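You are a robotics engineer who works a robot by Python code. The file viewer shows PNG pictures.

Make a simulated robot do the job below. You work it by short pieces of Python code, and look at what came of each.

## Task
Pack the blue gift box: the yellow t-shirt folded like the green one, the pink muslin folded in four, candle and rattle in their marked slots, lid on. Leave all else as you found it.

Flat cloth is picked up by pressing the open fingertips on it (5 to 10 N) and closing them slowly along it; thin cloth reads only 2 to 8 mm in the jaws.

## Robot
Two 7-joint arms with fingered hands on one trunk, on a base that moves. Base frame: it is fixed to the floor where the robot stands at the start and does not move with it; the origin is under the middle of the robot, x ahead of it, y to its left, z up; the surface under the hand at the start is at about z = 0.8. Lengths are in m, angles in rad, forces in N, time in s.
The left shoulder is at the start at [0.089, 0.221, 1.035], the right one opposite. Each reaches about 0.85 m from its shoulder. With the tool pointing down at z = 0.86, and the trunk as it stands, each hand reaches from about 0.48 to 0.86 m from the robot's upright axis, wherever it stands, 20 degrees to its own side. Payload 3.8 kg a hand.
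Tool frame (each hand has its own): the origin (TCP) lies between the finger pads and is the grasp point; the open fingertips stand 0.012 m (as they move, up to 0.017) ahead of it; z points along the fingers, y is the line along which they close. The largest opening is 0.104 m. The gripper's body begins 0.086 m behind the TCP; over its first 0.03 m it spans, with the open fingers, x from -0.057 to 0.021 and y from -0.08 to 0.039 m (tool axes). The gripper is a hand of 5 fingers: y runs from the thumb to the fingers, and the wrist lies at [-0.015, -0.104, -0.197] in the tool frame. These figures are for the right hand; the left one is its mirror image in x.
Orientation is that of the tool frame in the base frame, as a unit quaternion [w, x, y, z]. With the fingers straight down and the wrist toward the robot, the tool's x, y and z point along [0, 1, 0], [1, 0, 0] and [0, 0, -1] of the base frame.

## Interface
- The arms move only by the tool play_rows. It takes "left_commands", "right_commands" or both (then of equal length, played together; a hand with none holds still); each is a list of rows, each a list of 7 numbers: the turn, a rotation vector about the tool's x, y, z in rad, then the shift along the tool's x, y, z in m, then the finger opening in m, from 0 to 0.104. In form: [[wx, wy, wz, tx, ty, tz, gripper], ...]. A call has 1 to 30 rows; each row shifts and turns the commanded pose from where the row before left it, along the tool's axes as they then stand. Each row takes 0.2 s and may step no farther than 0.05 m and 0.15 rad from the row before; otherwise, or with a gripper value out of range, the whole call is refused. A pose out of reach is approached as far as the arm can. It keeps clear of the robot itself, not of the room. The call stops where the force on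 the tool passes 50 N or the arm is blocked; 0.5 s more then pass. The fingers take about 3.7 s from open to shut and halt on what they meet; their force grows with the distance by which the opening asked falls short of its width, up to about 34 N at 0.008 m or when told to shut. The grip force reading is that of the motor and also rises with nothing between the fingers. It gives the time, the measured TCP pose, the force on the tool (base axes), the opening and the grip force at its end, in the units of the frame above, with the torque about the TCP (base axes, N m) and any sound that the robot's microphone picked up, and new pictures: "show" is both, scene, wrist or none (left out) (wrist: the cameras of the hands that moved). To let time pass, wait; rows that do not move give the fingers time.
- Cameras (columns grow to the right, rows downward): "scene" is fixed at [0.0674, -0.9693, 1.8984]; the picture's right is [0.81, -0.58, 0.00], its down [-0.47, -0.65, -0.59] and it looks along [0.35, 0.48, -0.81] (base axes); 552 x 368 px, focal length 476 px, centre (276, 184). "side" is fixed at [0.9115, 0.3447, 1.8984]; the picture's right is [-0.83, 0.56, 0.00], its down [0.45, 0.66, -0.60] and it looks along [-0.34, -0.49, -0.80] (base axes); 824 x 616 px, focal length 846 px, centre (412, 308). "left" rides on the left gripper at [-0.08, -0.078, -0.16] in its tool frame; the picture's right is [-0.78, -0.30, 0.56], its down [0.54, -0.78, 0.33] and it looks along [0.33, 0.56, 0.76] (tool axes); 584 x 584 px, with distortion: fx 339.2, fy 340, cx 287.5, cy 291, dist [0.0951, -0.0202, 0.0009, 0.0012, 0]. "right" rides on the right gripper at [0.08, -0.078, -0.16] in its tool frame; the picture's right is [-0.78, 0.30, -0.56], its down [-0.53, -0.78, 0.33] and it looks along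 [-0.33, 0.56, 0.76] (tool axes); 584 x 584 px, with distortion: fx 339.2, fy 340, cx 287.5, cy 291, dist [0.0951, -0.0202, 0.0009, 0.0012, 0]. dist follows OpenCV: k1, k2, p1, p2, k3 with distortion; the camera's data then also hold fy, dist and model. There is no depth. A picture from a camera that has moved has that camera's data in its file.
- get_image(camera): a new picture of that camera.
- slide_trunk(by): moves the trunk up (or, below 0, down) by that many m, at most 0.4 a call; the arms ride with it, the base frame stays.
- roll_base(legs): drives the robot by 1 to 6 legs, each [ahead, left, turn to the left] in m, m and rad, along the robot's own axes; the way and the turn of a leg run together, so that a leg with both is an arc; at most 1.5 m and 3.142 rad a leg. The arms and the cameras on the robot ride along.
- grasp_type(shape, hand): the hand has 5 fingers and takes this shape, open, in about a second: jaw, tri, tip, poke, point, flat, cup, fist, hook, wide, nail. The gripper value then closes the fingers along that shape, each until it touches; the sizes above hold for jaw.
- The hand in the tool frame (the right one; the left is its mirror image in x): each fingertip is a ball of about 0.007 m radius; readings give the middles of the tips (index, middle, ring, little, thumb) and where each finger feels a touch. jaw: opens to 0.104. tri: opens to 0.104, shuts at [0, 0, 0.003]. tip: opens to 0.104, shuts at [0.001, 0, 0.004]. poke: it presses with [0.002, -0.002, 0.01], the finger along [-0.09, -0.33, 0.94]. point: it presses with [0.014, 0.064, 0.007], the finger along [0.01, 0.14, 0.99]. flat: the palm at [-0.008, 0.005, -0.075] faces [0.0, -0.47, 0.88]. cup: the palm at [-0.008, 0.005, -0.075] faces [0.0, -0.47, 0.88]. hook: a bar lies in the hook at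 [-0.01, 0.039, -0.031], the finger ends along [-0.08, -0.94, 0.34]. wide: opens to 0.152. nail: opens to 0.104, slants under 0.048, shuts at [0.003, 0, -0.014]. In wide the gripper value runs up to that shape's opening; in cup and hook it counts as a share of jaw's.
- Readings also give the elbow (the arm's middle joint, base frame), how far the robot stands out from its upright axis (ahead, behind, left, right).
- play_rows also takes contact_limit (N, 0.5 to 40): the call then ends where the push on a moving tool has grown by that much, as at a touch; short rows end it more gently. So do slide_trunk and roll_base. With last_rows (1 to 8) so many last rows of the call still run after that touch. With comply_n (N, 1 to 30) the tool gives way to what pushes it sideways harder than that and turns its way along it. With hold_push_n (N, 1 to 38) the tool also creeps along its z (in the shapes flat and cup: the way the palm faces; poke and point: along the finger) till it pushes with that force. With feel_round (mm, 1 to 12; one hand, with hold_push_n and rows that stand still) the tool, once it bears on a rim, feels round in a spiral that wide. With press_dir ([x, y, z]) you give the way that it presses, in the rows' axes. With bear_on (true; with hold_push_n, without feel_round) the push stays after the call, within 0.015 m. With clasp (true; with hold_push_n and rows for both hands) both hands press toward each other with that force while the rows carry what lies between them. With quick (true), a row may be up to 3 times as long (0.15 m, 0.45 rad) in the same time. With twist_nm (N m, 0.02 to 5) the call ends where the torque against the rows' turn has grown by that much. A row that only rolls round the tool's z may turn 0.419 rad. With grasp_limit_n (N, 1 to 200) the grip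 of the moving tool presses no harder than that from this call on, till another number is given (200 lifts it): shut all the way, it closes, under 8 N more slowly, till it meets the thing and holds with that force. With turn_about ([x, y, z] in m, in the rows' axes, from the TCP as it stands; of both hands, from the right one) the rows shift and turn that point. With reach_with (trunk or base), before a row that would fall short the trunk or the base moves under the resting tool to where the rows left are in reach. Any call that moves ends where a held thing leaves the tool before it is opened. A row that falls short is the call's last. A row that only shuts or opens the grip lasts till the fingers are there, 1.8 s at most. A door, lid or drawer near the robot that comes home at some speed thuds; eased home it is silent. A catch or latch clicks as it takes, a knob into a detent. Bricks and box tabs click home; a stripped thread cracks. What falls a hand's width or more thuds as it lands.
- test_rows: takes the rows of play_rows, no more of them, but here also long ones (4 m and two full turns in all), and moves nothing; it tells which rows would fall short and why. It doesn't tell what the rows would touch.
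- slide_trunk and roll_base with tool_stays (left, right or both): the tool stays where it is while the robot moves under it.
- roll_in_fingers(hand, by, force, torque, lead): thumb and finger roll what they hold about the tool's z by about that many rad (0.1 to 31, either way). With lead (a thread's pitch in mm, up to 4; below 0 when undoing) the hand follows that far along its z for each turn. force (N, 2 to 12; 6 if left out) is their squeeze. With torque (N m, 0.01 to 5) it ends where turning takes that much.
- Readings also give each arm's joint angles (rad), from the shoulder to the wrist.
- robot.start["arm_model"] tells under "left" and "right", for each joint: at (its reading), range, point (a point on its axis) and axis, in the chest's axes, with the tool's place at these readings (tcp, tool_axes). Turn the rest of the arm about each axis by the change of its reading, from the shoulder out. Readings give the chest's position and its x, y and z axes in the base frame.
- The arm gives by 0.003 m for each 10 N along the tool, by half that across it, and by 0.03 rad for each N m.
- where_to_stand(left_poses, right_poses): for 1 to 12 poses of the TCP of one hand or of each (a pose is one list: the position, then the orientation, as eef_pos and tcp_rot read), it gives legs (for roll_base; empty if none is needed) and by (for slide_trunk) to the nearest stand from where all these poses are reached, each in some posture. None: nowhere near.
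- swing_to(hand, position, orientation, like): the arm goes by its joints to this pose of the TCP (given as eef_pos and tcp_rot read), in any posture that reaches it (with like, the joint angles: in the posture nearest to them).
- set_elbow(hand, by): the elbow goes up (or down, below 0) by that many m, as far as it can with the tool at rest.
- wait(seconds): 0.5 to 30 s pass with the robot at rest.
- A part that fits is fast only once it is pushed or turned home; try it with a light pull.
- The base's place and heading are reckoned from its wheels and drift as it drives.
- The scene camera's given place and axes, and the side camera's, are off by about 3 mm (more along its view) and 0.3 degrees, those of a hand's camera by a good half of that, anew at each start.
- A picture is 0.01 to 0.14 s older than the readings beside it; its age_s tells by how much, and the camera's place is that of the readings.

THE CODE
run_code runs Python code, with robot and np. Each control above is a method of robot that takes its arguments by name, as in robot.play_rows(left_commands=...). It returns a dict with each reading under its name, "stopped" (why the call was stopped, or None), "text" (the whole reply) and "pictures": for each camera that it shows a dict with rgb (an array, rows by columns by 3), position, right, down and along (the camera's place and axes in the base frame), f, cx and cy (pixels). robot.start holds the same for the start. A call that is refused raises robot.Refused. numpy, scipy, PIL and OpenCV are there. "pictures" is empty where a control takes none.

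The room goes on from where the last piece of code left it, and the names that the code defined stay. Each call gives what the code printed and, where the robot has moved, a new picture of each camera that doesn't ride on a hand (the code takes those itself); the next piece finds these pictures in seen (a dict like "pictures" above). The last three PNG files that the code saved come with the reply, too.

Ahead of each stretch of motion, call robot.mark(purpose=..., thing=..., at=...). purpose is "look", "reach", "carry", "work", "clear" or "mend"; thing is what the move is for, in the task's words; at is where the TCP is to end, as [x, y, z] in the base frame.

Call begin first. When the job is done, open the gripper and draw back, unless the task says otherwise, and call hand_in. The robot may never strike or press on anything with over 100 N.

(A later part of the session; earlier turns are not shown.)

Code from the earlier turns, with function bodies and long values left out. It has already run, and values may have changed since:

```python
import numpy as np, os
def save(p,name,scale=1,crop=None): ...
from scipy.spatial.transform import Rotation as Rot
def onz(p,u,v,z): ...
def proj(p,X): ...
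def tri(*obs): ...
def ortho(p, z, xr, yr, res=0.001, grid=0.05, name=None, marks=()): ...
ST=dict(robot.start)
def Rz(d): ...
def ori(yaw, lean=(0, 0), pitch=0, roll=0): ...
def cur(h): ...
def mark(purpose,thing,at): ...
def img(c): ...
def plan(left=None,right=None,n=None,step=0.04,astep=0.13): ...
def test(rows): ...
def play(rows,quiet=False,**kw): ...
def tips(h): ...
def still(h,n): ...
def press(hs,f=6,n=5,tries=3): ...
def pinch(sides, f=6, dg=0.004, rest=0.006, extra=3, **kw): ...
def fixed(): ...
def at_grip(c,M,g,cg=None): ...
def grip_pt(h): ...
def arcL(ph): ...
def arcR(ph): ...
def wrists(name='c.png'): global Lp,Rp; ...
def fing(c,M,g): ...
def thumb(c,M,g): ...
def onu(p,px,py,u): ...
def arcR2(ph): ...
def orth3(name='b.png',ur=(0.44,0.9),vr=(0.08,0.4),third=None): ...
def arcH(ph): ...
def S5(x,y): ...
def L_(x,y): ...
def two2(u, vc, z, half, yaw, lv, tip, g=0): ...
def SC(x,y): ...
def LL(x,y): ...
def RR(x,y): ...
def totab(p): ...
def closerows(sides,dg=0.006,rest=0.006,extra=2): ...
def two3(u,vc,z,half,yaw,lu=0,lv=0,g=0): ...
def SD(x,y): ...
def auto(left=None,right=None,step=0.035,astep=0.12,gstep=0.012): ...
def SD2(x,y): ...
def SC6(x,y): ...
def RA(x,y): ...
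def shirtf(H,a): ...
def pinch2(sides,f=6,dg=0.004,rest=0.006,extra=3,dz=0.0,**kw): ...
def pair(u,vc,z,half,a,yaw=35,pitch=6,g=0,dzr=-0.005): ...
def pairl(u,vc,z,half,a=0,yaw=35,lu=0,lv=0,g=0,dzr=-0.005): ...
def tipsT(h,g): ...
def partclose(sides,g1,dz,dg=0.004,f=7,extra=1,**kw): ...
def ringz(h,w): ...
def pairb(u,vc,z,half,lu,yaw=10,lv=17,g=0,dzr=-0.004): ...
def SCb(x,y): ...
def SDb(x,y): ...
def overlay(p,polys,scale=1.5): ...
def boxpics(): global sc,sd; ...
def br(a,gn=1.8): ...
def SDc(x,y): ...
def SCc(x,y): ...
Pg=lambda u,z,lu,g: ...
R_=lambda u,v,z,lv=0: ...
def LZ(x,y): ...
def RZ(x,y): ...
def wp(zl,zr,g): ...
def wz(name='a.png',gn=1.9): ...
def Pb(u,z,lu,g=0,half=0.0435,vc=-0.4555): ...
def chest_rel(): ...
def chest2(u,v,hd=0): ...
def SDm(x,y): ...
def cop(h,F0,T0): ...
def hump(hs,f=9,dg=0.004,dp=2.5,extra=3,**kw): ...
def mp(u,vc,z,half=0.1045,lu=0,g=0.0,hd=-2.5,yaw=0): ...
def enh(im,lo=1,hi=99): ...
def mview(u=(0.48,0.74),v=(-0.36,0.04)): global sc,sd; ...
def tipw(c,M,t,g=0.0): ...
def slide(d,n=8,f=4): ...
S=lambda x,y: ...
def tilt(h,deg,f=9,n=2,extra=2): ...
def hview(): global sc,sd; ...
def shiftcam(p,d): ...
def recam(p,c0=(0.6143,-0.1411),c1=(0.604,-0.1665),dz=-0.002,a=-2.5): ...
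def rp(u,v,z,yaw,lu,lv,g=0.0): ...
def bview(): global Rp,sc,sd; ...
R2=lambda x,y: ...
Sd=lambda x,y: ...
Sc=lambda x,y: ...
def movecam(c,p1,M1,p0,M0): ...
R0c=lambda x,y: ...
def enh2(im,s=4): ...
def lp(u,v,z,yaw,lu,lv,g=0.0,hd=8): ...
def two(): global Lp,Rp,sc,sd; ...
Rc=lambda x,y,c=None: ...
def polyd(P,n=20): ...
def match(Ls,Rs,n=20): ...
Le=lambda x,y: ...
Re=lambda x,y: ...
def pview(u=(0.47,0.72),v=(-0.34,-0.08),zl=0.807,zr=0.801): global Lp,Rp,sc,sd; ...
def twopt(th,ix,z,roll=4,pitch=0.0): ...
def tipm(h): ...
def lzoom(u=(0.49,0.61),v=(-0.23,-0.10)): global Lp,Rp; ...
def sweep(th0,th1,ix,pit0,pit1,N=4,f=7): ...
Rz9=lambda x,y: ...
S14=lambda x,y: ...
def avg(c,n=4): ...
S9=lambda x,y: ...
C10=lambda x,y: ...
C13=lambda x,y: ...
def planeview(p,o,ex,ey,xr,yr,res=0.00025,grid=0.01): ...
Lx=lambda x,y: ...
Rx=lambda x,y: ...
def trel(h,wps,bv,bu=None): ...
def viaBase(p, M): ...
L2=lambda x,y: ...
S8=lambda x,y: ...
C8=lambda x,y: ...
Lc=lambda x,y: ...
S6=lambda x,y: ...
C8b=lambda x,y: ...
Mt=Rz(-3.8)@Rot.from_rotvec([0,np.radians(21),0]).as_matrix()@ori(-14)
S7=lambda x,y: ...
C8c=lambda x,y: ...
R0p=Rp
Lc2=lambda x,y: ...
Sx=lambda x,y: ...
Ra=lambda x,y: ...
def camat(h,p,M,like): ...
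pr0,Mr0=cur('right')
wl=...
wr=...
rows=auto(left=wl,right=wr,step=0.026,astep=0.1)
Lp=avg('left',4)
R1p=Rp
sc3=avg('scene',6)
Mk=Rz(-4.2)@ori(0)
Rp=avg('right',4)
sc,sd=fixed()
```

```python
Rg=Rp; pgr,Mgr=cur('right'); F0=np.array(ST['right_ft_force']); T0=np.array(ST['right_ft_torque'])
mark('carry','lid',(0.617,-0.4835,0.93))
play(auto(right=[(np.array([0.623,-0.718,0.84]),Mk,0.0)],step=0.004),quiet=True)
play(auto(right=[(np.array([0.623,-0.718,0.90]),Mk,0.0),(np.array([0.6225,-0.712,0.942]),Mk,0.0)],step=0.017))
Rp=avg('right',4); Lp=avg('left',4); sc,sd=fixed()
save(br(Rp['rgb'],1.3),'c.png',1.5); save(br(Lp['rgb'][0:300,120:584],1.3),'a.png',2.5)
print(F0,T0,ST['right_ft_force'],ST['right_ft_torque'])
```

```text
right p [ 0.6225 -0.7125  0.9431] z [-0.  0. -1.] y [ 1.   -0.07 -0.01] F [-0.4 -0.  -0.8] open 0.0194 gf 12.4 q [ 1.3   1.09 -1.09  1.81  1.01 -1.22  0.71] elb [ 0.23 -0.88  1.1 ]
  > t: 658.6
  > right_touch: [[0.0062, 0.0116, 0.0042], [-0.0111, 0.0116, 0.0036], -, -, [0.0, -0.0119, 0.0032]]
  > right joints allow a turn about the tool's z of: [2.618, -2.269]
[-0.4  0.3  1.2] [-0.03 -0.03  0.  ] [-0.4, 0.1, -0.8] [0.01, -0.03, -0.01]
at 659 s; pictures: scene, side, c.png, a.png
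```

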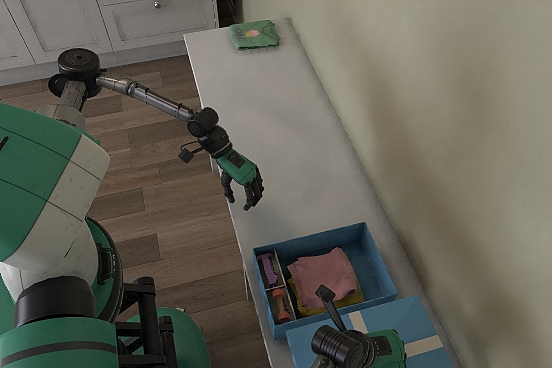

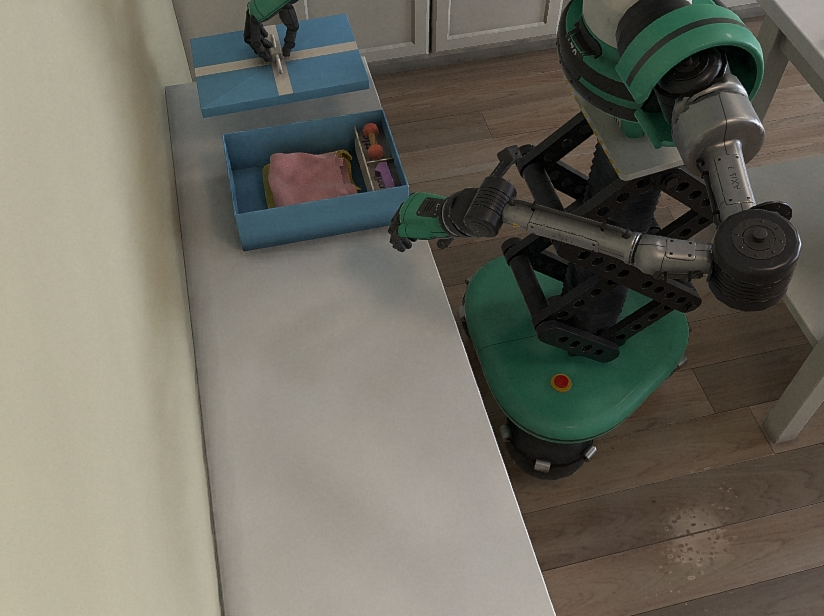

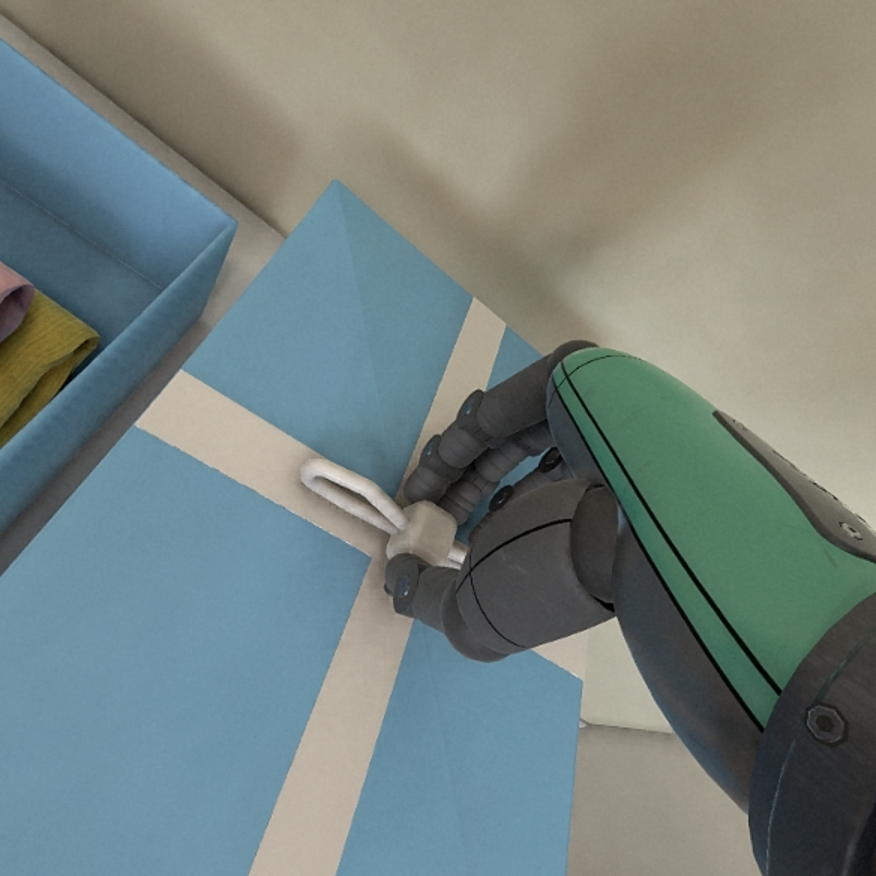

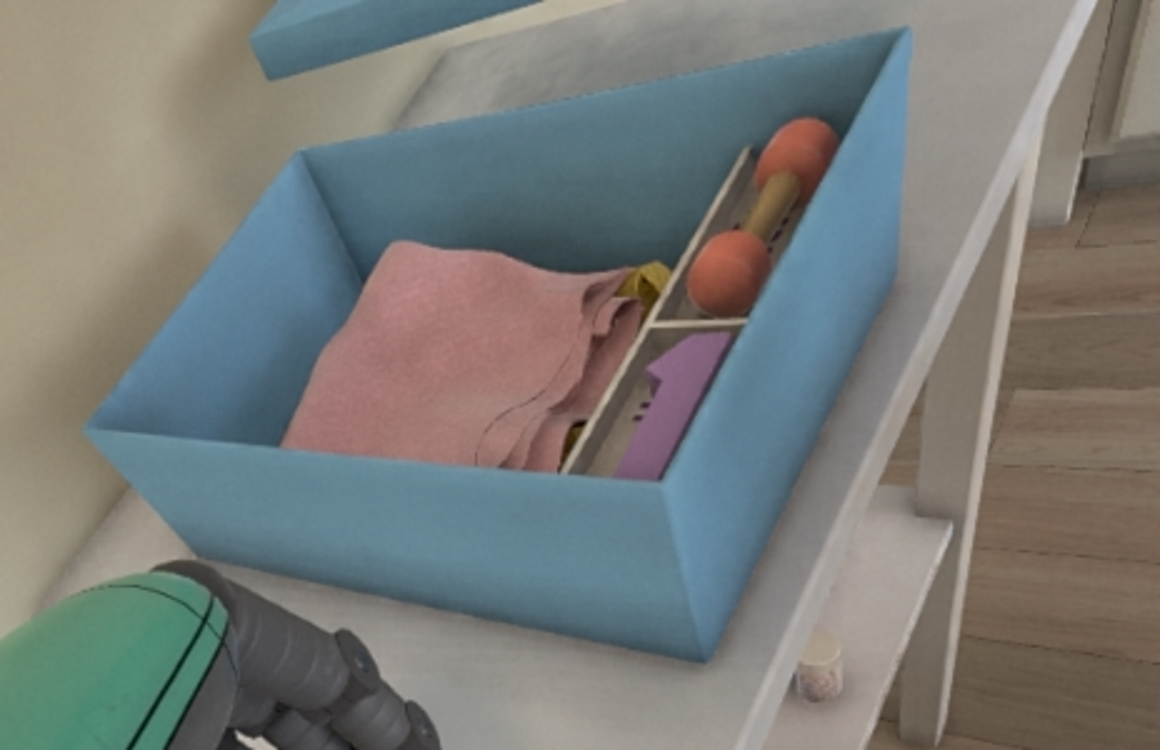

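```python
R15=lambda x,y:(x/1.5-0.17,y/1.5-0.17)
p,M=cur('right'); zl=p[2]-0.0142
P={k:onz(Rp,*R15(*q),zl) for k,q in dict(FL=(336,179),Lf=(182,370),Ln=(136,427),L0=(0,577),Fl=(474,297),Fr=(507,326),Rn=(583,681),R0=(568,875),ribN1=(248,876),ribN2=(336,876),ribNL=(371,556)).items()}
for k,v in P.items(): print(k,v-p)
yawL=np.degrees(np.arctan2(*(P['FL']-P['L0'])[1::-1])); yawRib=np.degrees(np.arctan2(*(P['Fl']-P['ribN1'])[1::-1])); print(yawL,yawRib)
FR=onz(Rp,*R15(238,222),0.886); FRb=onz(Rp,*R15(0,480),0.886); FRc=onz(Rp,*R15(0,38),0.886); print(FR,FRb,FRc,np.degrees(np.arctan2(*(FR-FRb)[1::-1])),np.degrees(np.arctan2(*(FRc-FR)[1::-1]))-90)
print(tri((Rp,*R15(238,222)),(R0p,*L2(149,299)),(R1p,*L2(372,108))))
```

```text
FL [ 0.1479  0.0882 -0.0142]
Lf [ 0.0196  0.0981 -0.0142]
Ln [-0.0053  0.0996 -0.0142]
L0 [-0.0551  0.1046 -0.0142]
Fl [ 0.1417  0.0004 -0.0142]
Fr [ 0.1391 -0.0242 -0.0142]
Rn [-0.0207 -0.1041 -0.0142]
R0 [-0.0848 -0.1023 -0.0142]
ribN1 [-0.1019  0.0153 -0.0142]
ribN2 [-0.0986 -0.0102 -0.0142]
ribNL [-0.0116  0.0106 -0.0142]
-4.60757863592717 -3.4988604013024807
[ 0.7519 -0.5956  0.886 ] [ 0.5978 -0.5863  0.886 ] [ 0.7605 -0.4908  0.886 ] -3.435289660668884 -4.685475218614528
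(array([ 0.7531, -0.5951,  0.884 ]), [0.0004, 0.001, 0.0009])
at 659 s; pictures: none, as the robot has not moved
```

```python
mark('carry','lid',(0.6165,-0.483,0.929))
rows=auto(right=[(np.array([0.6215,-0.68,0.947]),Mk,0.0),(np.array([0.617,-0.51,0.942]),Mk,0.0),(np.array([0.6165,-0.487,0.936]),Mk,0.0),(np.array([0.6165,-0.483,0.929]),Mk,0.0)],step=0.018)
if test(rows): play(rows)
Rp=avg('right',4); Lp=avg('left',4); sd=avg('side',6); sc=avg('scene',6)
save(br(Lp['rgb'][0:300,120:584],1.3),'a.png',2.5)
save(br(sd['rgb'][60:270,190:440],1.4),'b.png',4.5); save(br(sc['rgb'][190:360,230:420],1.8),'c.png',6)
```

```text
rows 14 | every row is in reach
right p [ 0.6178 -0.4831  0.929 ] z [ 0.01 -0.   -1.  ] y [ 1.   -0.08  0.01] F [-0.5  0.1 -0.7] open 0.0194 gf 11.5 q [ 1.37  0.54 -1.24  1.79  0.71 -1.51  1.15] elb [ 0.34 -0.77  1.07]
  > t: 661.9
  > right_touch: [[0.0053, 0.013, 0.0041], [-0.0106, 0.0124, 0.0037], -, -, [0.0006, -0.0122, 0.0025]]
  > right joints allow a turn about the tool's z of: [2.094, -2.618]
at 662 s; pictures: scene, side, a.png, b.png, c.png
```

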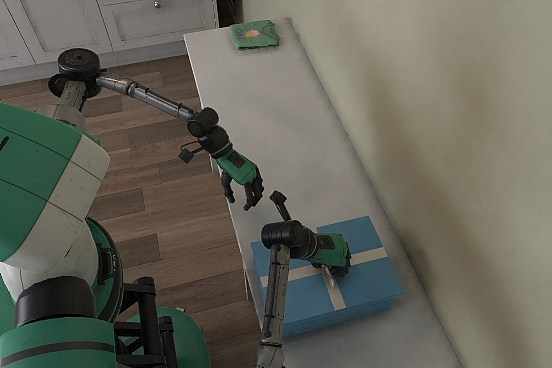

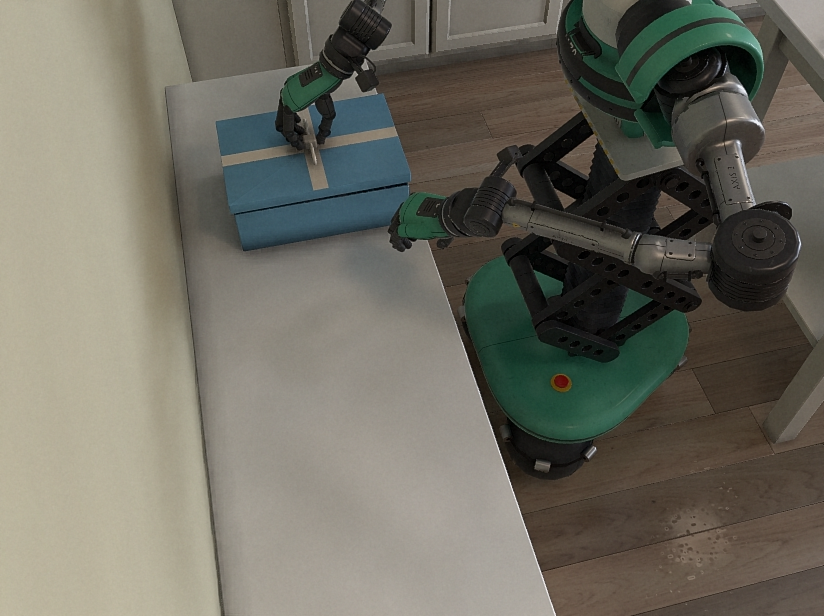

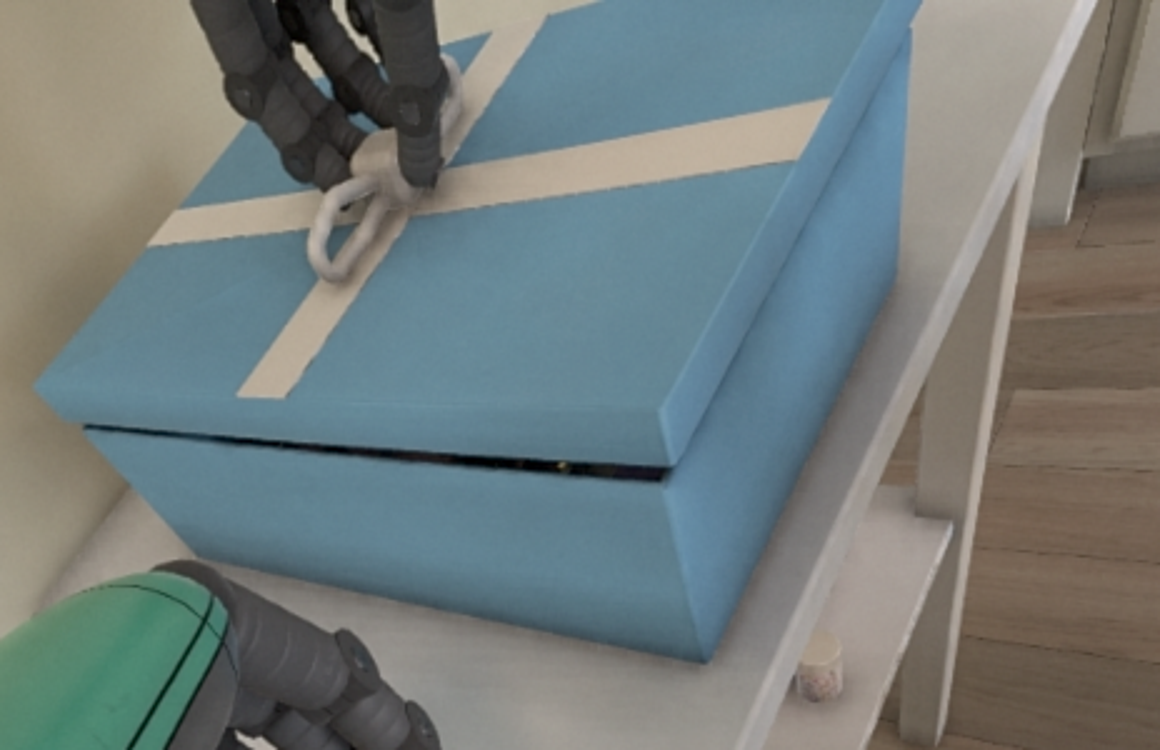

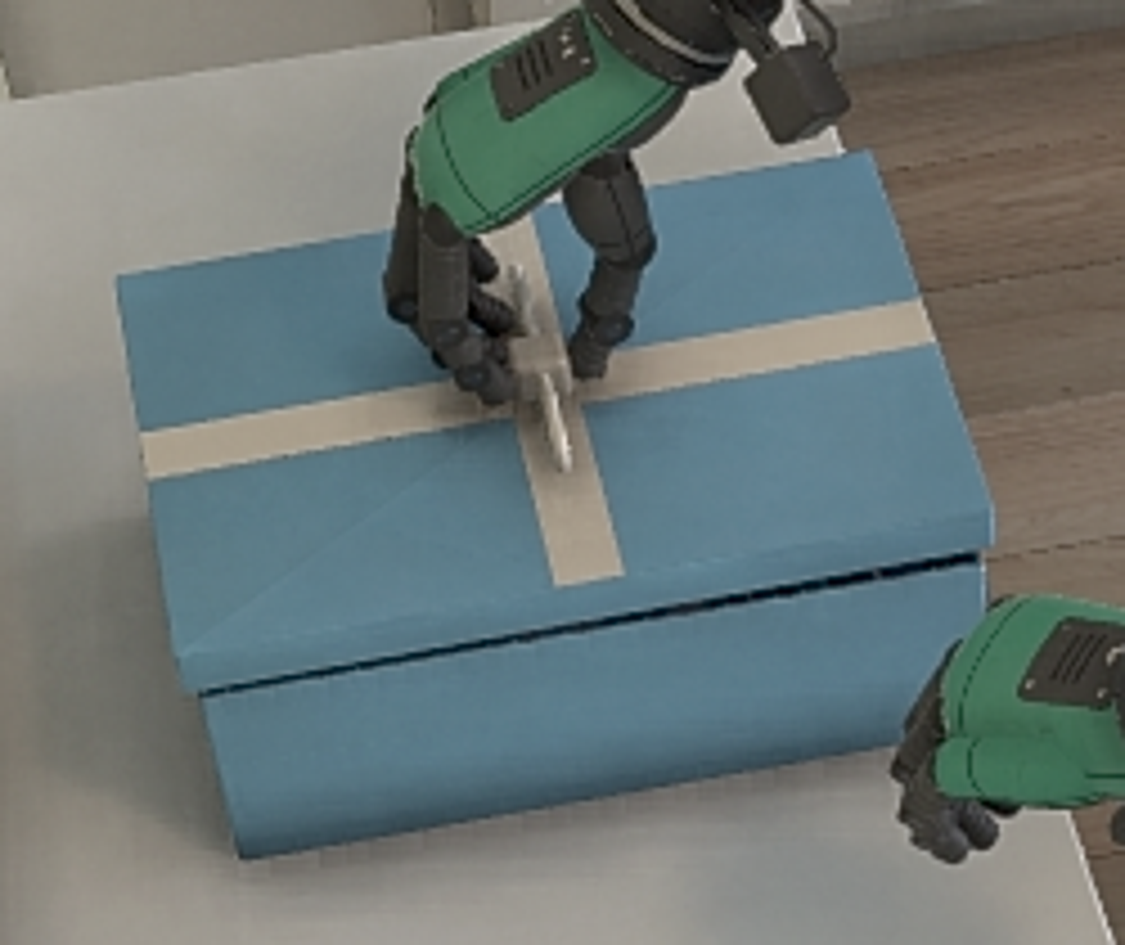

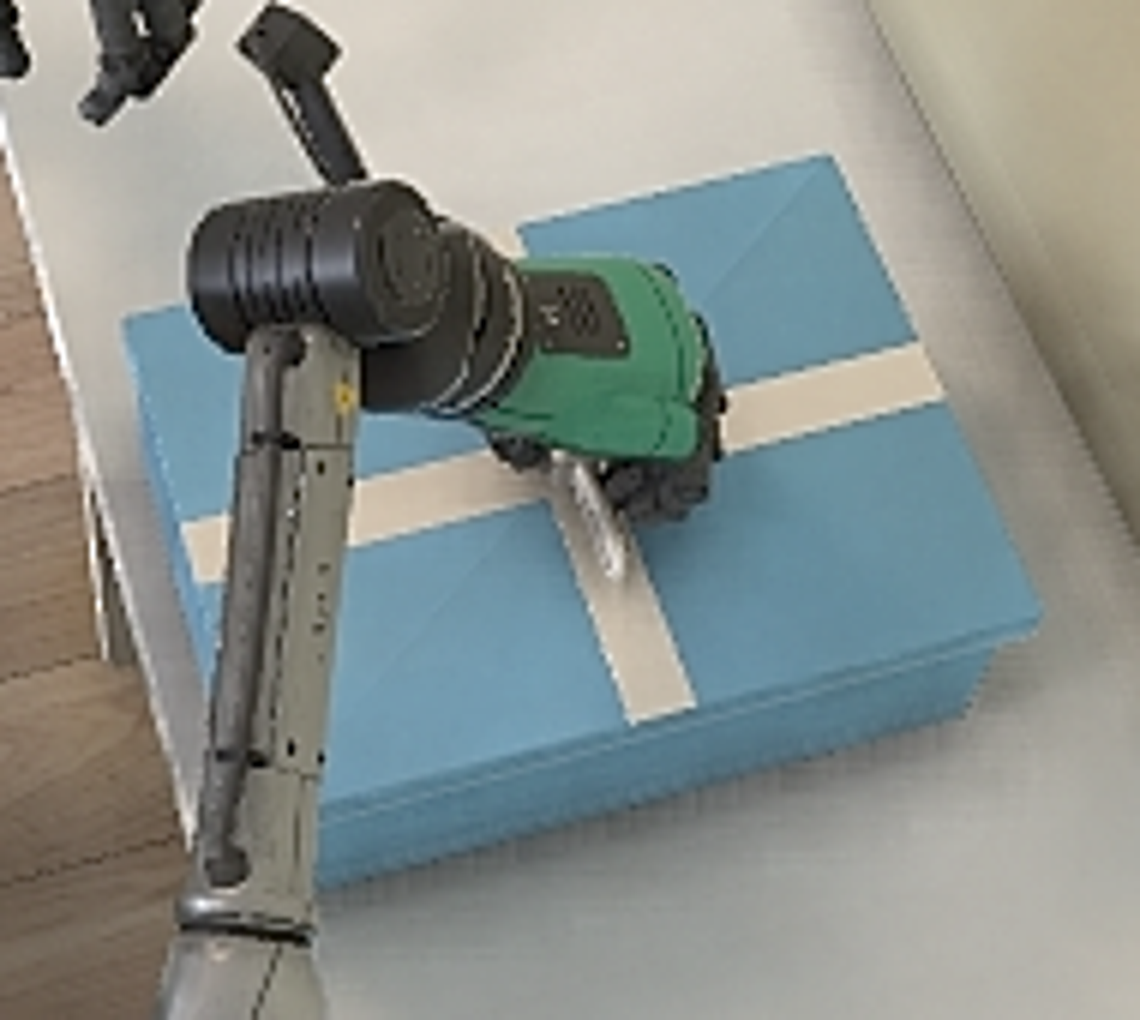

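```python
save(br(sc3['rgb'][190:360,230:420],1.8),'c.png',6); save(br(Rp['rgb'],1.3),'b.png',2)
```

```text
at 662 s; pictures: c.png, b.png
```

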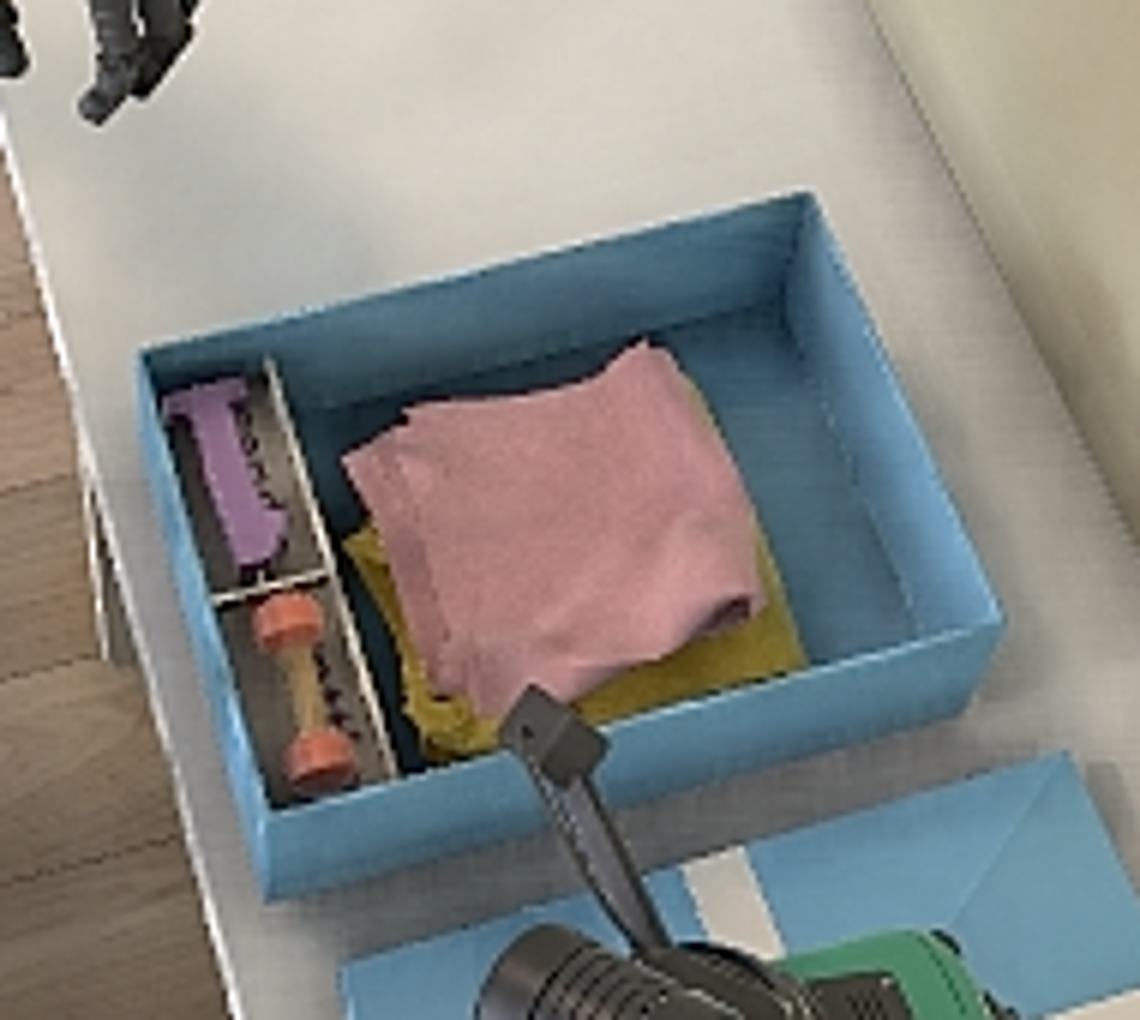

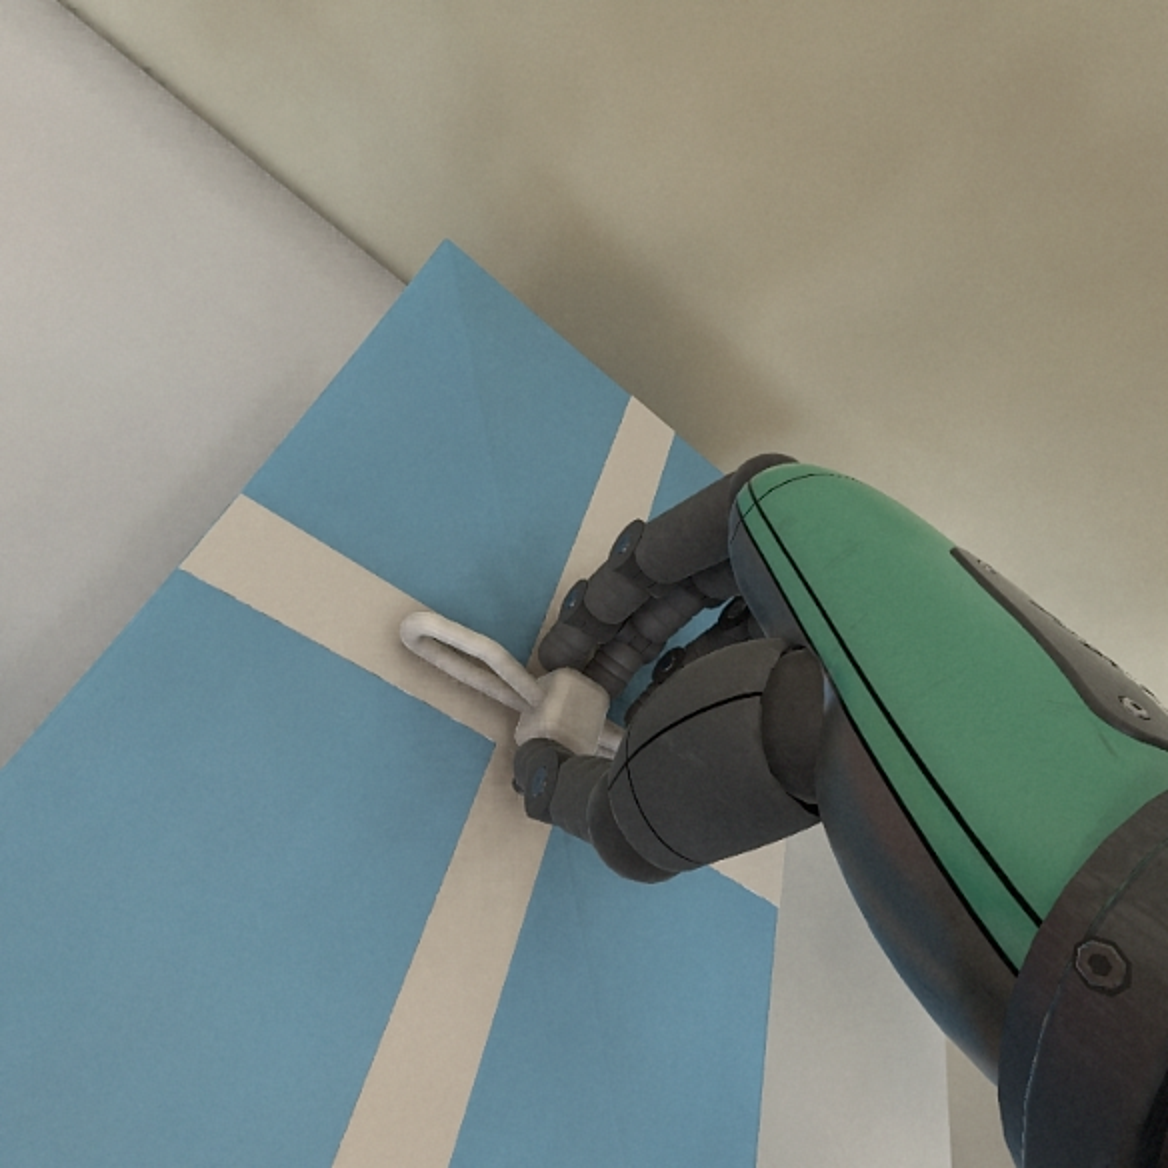

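```python
from scipy.optimize import least_squares
fl=lambda x,y:(120+x/2.5-0.5,y/2.5-0.5); fs=lambda x,y:(190+x/4.5-0.5,60+y/4.5-0.5); fc=lambda x,y:(230+x/6-0.5,190+y/6-0.5)
boxobs={'L':[((1,1,0),fl(84,429)),((-1,1,0),fl(664,485)),((-1,-1,0),fl(912,27)),((1,-1,0),fl(300,149)),((-1,1,-1),fl(706,662)),((-1,-1,-1),fl(897,277)),((1,1,-1),fl(198,557))],
 'S':[((1,-1,0),fs(149,340)),((-1,-1,0),fs(866,219)),((-1,1,0),fs(985,561)),((1,1,0),fs(203,696)),((1,1,-1),fs(241,859))],
 'C':[((-1,1,0),fc(137,353)),((1,1,0),fc(812,191)),((1,-1,0),fc(1005,621)),((-1,-1,0),fc(265,816)),((-1,-1,-1),fc(269,903)),((1,-1,-1),fc(965,714))]}
# lid points: (sx,sy,sz); 'r'/'-r' = ribbon edges
lidobs={'L':[((1,1,0),fl(34,387)),((1,1,-1),fl(60,420)),((-1,1,0),fl(661,408)),((-1,1,-1),fl(671,466)),(('r',1,0),fl(236,396)),(('-r',1,0),fl(286,398)),((1,'r',0),fl(147,246)),((1,'-r',0),fl(177,210)),((-1,'r',0),fl(797,159)),((-1,'-r',0),fl(830,98)),(('r',-1,0),fl(492,32)),(('-r',-1,0),fl(547,15))],
 'S':[((1,-1,0),fs(116,276)),((-1,-1,0),fs(871,150)),((-1,1,0),fs(992,501)),((-1,1,-1),fs(993,544)),((1,1,0),fs(176,655)),((1,1,-1),fs(185,692)),(('r',1,0),fs(555,585)),(('-r',1,0),fs(623,574)),((1,'-r',0),fs(140,433)),((1,'r',0),fs(147,479)),((-1,'-r',0),fs(920,299)),((-1,'r',0),fs(934,341))],
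 'C':[((-1,1,0),fc(122,320)),((1,1,0),fc(831,154)),((1,-1,0),fc(1044,609)),((1,'r',0),fc(917,341)),((1,'-r',0),fc(946,400)),(('r',-1,0),fc(696,706)),(('-r',-1,0),fc(632,724)),((-1,'r',0),fc(180,523)),((-1,'-r',0),fc(198,584))]}
cams={'L':Lp,'S':sd,'C':sc}; init={'L':([0.6207,-0.4824,0.893],-3.8),'S':([0.638,-0.44,0.891],0),'C':([0.638,-0.44,0.891],0)}
def fitlid(lidobs,x0=None):
    def res(x,pr=False):
        a,b,h,A,B,H,w=x[:7]; t=x[7:10]; R=Rot.from_rotvec(x[10:13]).as_matrix(); out=[]
        for i,k in enumerate('LSC'):
            c=x[13+6*i:19+6*i]; Rb=Rot.from_rotvec(c[3:]).as_matrix()@Rz(init[k][1]); o=np.array(init[k][0])+c[:3]
            X=[np.array(s)*[a,b,h] for s,_ in boxobs[k]]
            f=lambda s,d: w if s=='r' else -w if s=='-r' else s*d
            X+=[t+R@np.array([f(s[0],A),f(s[1],B),s[2]*H]) for s,_ in lidobs.get(k,[])]
            e=proj(cams[k],np.array(X)@Rb.T+o)-np.array([q for _,q in boxobs[k]+lidobs.get(k,[])])
            if pr: print(k,np.round(np.sqrt((e**2).mean()),2),np.round(np.abs(e).max(),2),np.round(c[:3],4),np.round(np.degrees(c[3:]),2))
            out+=list(e.ravel()/0.35)+list(c[:3]/[0.01,0.01,0.004])+list(c[3:]/[0.007,0.007,0.03])
        return np.array(out)
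    if x0 is None: x0=np.r_[0.1437,0.099,0.089,0.149,0.1045,0.02,0.0125,0,0,0.03,0,0,0,np.zeros(18)]
    s=least_squares(res,x0,x_scale=0.001); res(s.x,True); sig=np.sqrt(np.diag(np.linalg.inv(s.jac.T@s.jac)))
    print('dims',s.x[:7]); print('lid top centre',s.x[7:10],'+-',sig[7:10],'rot deg',np.degrees(s.x[10:13]),'+-',np.degrees(sig[10:13]))
    return s.x
xf=fitlid(lidobs)
```

```text
L 0.58 1.56 [-0.0005  0.0029  0.0008] [ 0.18 -0.65 -0.49]
S 0.34 0.85 [ 0.0031 -0.0005  0.0016] [ 0.39  0.22 -0.67]
C 0.31 0.66 [-0.0036  0.0005 -0.0019] [-0.31 -0.14 -0.56]
dims [0.1437 0.0986 0.0888 0.1487 0.1035 0.0189 0.0127]
lid top centre [ 0.0014 -0.0037  0.0263] +- [0.0002 0.0003 0.0002] rot deg [0.0469 0.5494 0.2818] +- [0.1131 0.0755 0.0706]
at 662 s; pictures: none, as the robot has not moved
```

```python
p,M=cur('right'); print(M.T@(np.array(Rp['position'])-p), R1p['position']-0, Mgr.T@(np.array(Rg['position'])-pgr))
def rel(h,d,rv,n,g=0.0):
    p,M=cur(h); return {h+'_commands':[list(M.T@np.radians(rv)/n)+list(M.T@np.array(d)/n)+[g] for _ in range(n)]}
Rb=Rz(-4.2)
mark('carry','lid',(0.6165,-0.4795,0.9245))
play(rel('right',Rb@[-0.0015,0.0037,-0.004],Rb@[-0.05,-0.55,-0.28],2))
Rp=avg('right',4); Lp=avg('left',4); sd=avg('side',6); sc=avg('scene',6)
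save(br(Lp['rgb'][0:300,120:584],1.3),'a.png',2.5)
save(br(sd['rgb'][60:270,190:440],1.4),'b.png',4.5); save(br(sc['rgb'][190:360,230:420],1.8),'c.png',6)
```

```text
[ 0.0801 -0.0777 -0.1593] [ 0.5501 -0.6317  1.0239] [ 0.08   -0.0778 -0.1594]
right p [ 0.6161 -0.4789  0.9249] z [ 0.01 -0.   -1.  ] y [ 1.   -0.08  0.01] F [-0.3  0.1 -0.8] open 0.0194 gf 11.9 q [ 1.37  0.53 -1.26  1.78  0.71 -1.5   1.17] elb [ 0.34 -0.77  1.07]
  > t: 662.7
  > right_touch: [[0.0064, 0.0117, 0.004], [-0.0114, 0.0121, 0.0038], -, -, [-0.0005, -0.0116, 0.0033]]
  > right joints allow a turn about the tool's z of: [2.094, -2.618]
at 663 s; pictures: scene, side, a.png, b.png, c.png
```

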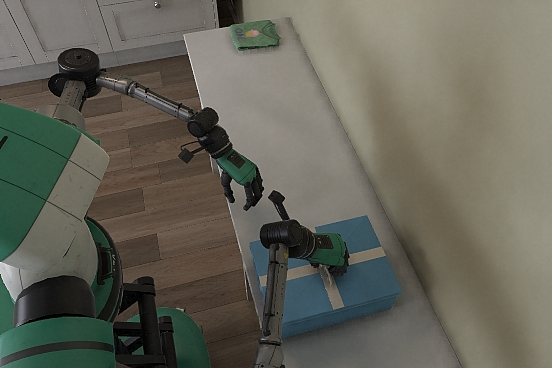

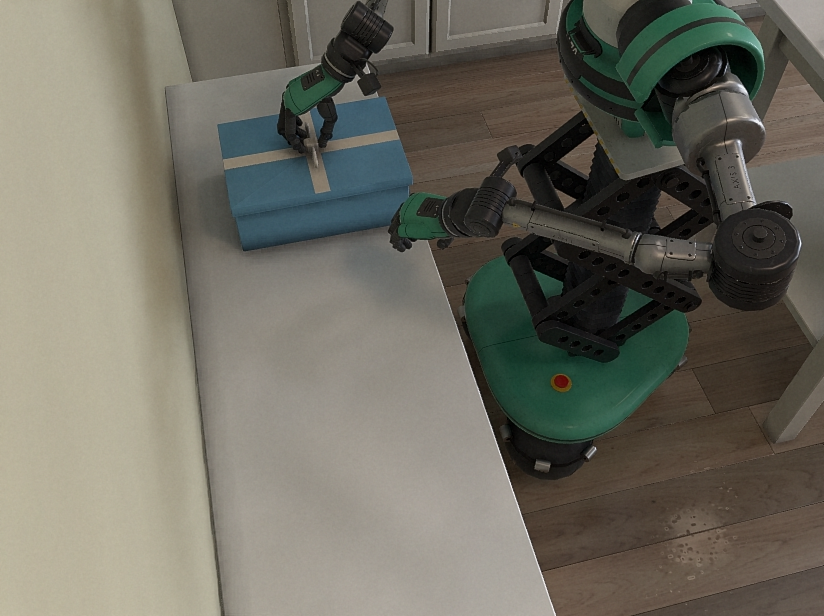

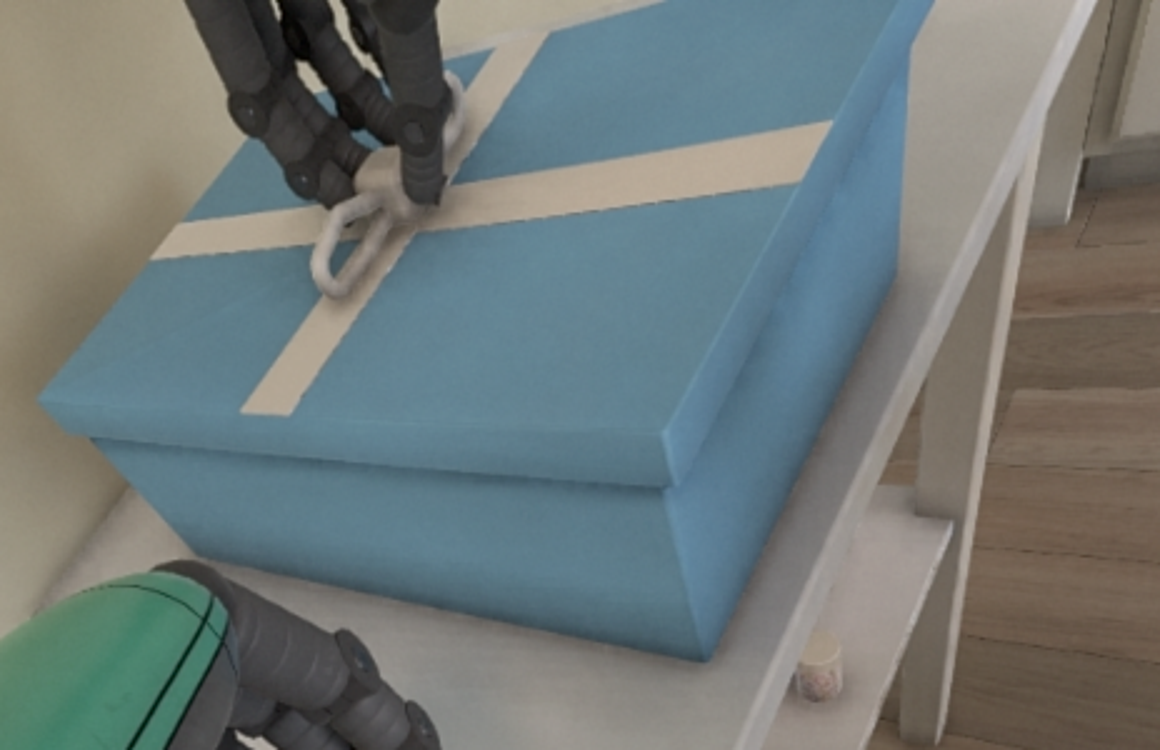

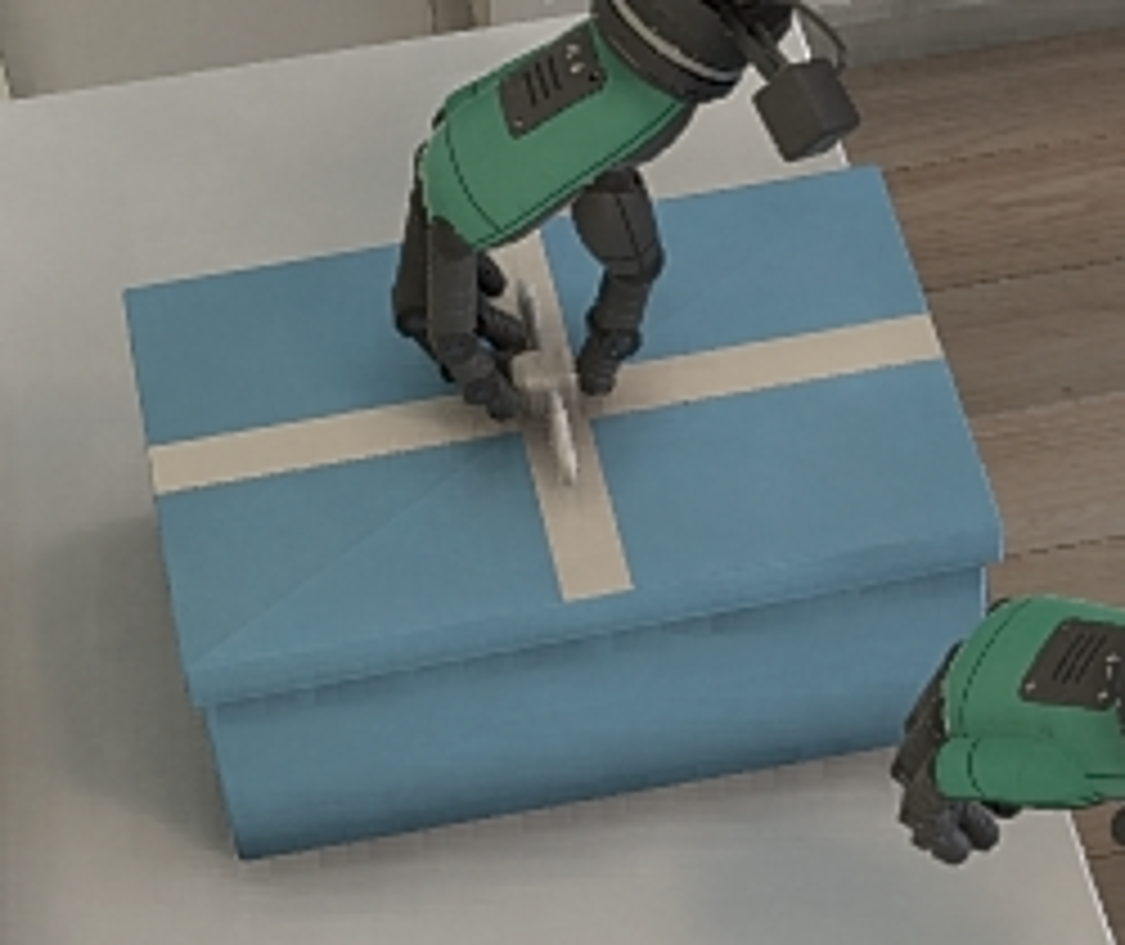

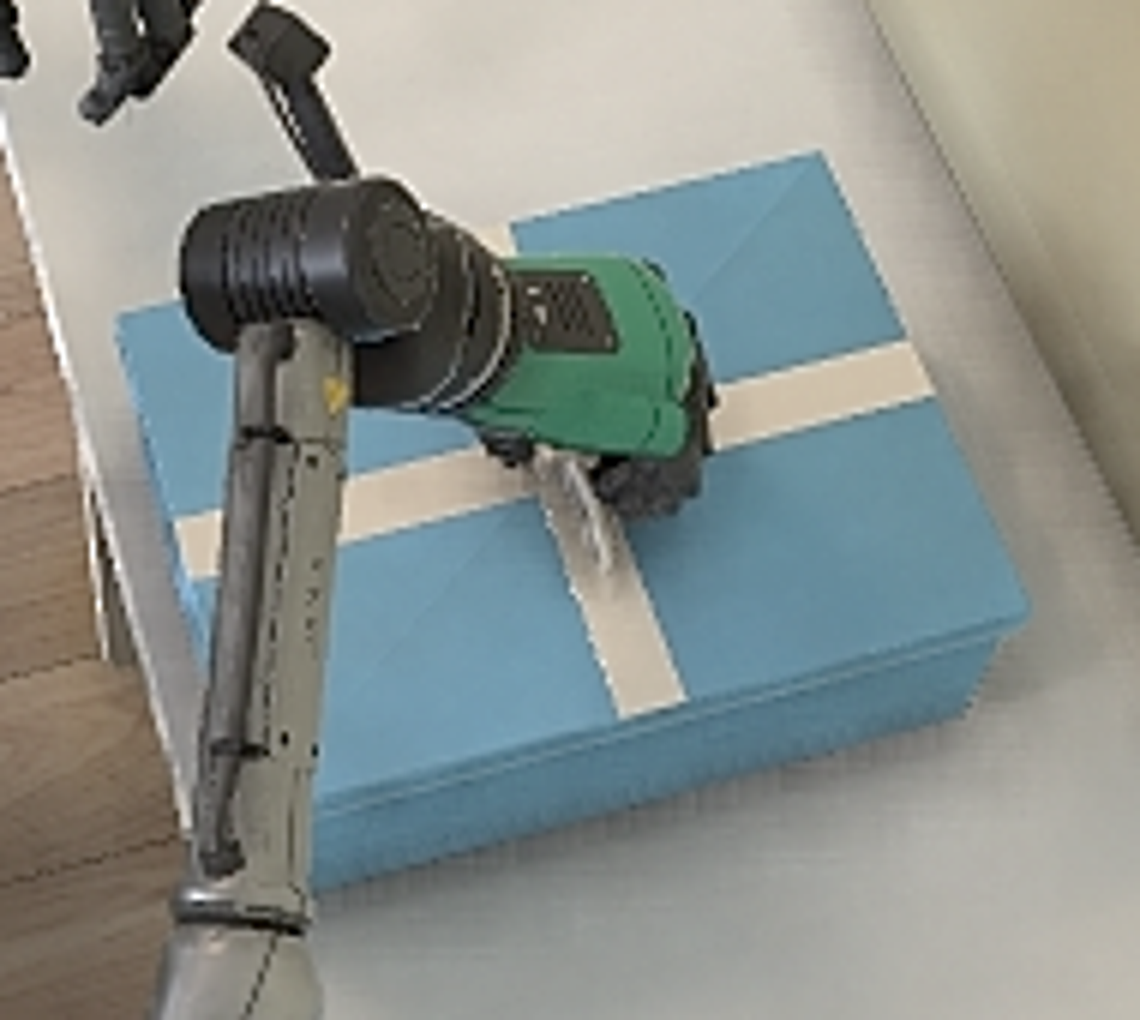

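```python
lid2={'L':[((1,1,0),fl(38,400)),((1,1,-1),fl(64,432)),((-1,1,0),fl(666,431)),((-1,1,-1),fl(676,488)),(('r',1,0),fl(240,413)),(('-r',1,0),fl(291,415)),((1,'r',0),fl(149,260)),((1,'-r',0),fl(179,224)),((-1,'r',0),fl(801,181)),((-1,'-r',0),fl(834,121)),(('r',-1,0),fl(496,48)),(('-r',-1,0),fl(551,32))],
 'S':[((1,-1,0),fs(123,290)),((-1,-1,0),fs(879,166)),((-1,1,0),fs(1000,519)),((-1,1,-1),fs(1001,560)),((1,1,0),fs(185,670)),((1,1,-1),fs(194,707)),(('r',1,0),fs(564,602)),(('-r',1,0),fs(633,589)),((1,'-r',0),fs(149,447)),((1,'r',0),fs(156,494)),((-1,'-r',0),fs(928,314)),((-1,'r',0),fs(943,357))],
 'C':[((-1,1,0),fc(115,317)),((1,1,0),fc(821,151)),((1,-1,0),fc(1032,602)),((1,'r',0),fc(907,339)),((1,'-r',0),fc(935,396)),(('r',-1,0),fc(687,699)),(('-r',-1,0),fc(622,718)),((-1,'r',0),fc(173,520)),((-1,'-r',0),fc(191,581))]}
xf2=fitlid(lid2,xf)
```

```text
L 0.52 1.18 [-0.0007  0.003   0.0009] [ 0.24 -0.64 -0.5 ]
S 0.34 0.77 [ 0.0031 -0.0005  0.0012] [ 0.24  0.09 -0.66]
C 0.28 0.66 [-0.0035  0.0005 -0.0016] [-0.38 -0.05 -0.49]
dims [0.1437 0.0986 0.0887 0.1488 0.1033 0.0189 0.0127]
lid top centre [-0.0008  0.0004  0.0225] +- [0.0002 0.0003 0.0002] rot deg [0.0579 0.5174 0.304 ] +- [0.114  0.0762 0.0704]
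at 663 s; pictures: none, as the robot has not moved
```

```python
mark('carry','lid',(0.6165,-0.4793,0.905))
rows=rel('right',Rb@[0.0006,-0.0003,-0.002],Rb@[0,-0.25,-0.15],1)
rows['right_commands']+=rel('right',[0,0,-0.022],[0,0,0],8)['right_commands']
r=play(rows,contact_limit=4)
Rp=avg('right',4); Lp=avg('left',4); sd=avg('side',6); sc=avg('scene',6)
print(ST['right_ft_torque'])
save(br(Lp['rgb'][0:300,120:584],1.3),'a.png',2.5)
save(br(sd['rgb'][60:270,190:440],1.4),'b.png',4.5); save(br(sc['rgb'][190:360,230:420],1.8),'c.png',6)
```

```text
STOPPED: stopped in row 9 (right hand): the force on the tool changed by as much as was asked; the commanded pose now lies on the row's line, as far along as the tool got
right p [ 0.6176 -0.4794  0.9066] z [ 0.02  0.   -1.  ] y [ 1.   -0.09  0.02] F [-0.3  0.1  0.2] open 0.0194 gf 11.9 q [ 1.34  0.53 -1.28  1.78  0.66 -1.47  1.19] elb [ 0.34 -0.77  1.06]
  > t: 665.1
  > right_touch: [[0.0056, 0.0109, 0.004], [-0.0108, 0.0118, 0.0034], -, -, [0.0005, -0.0122, 0.0033]]
  > right joints allow a turn about the tool's z of: [2.094, -2.618]
  > stopped in row 9 (right hand): the force on the tool changed by as much as was asked; the commanded pose now lies on the row's line, as far along as the tool got
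[0.01, 0.02, -0.01]
at 665 s; pictures: scene, side, a.png, b.png, c.png
```

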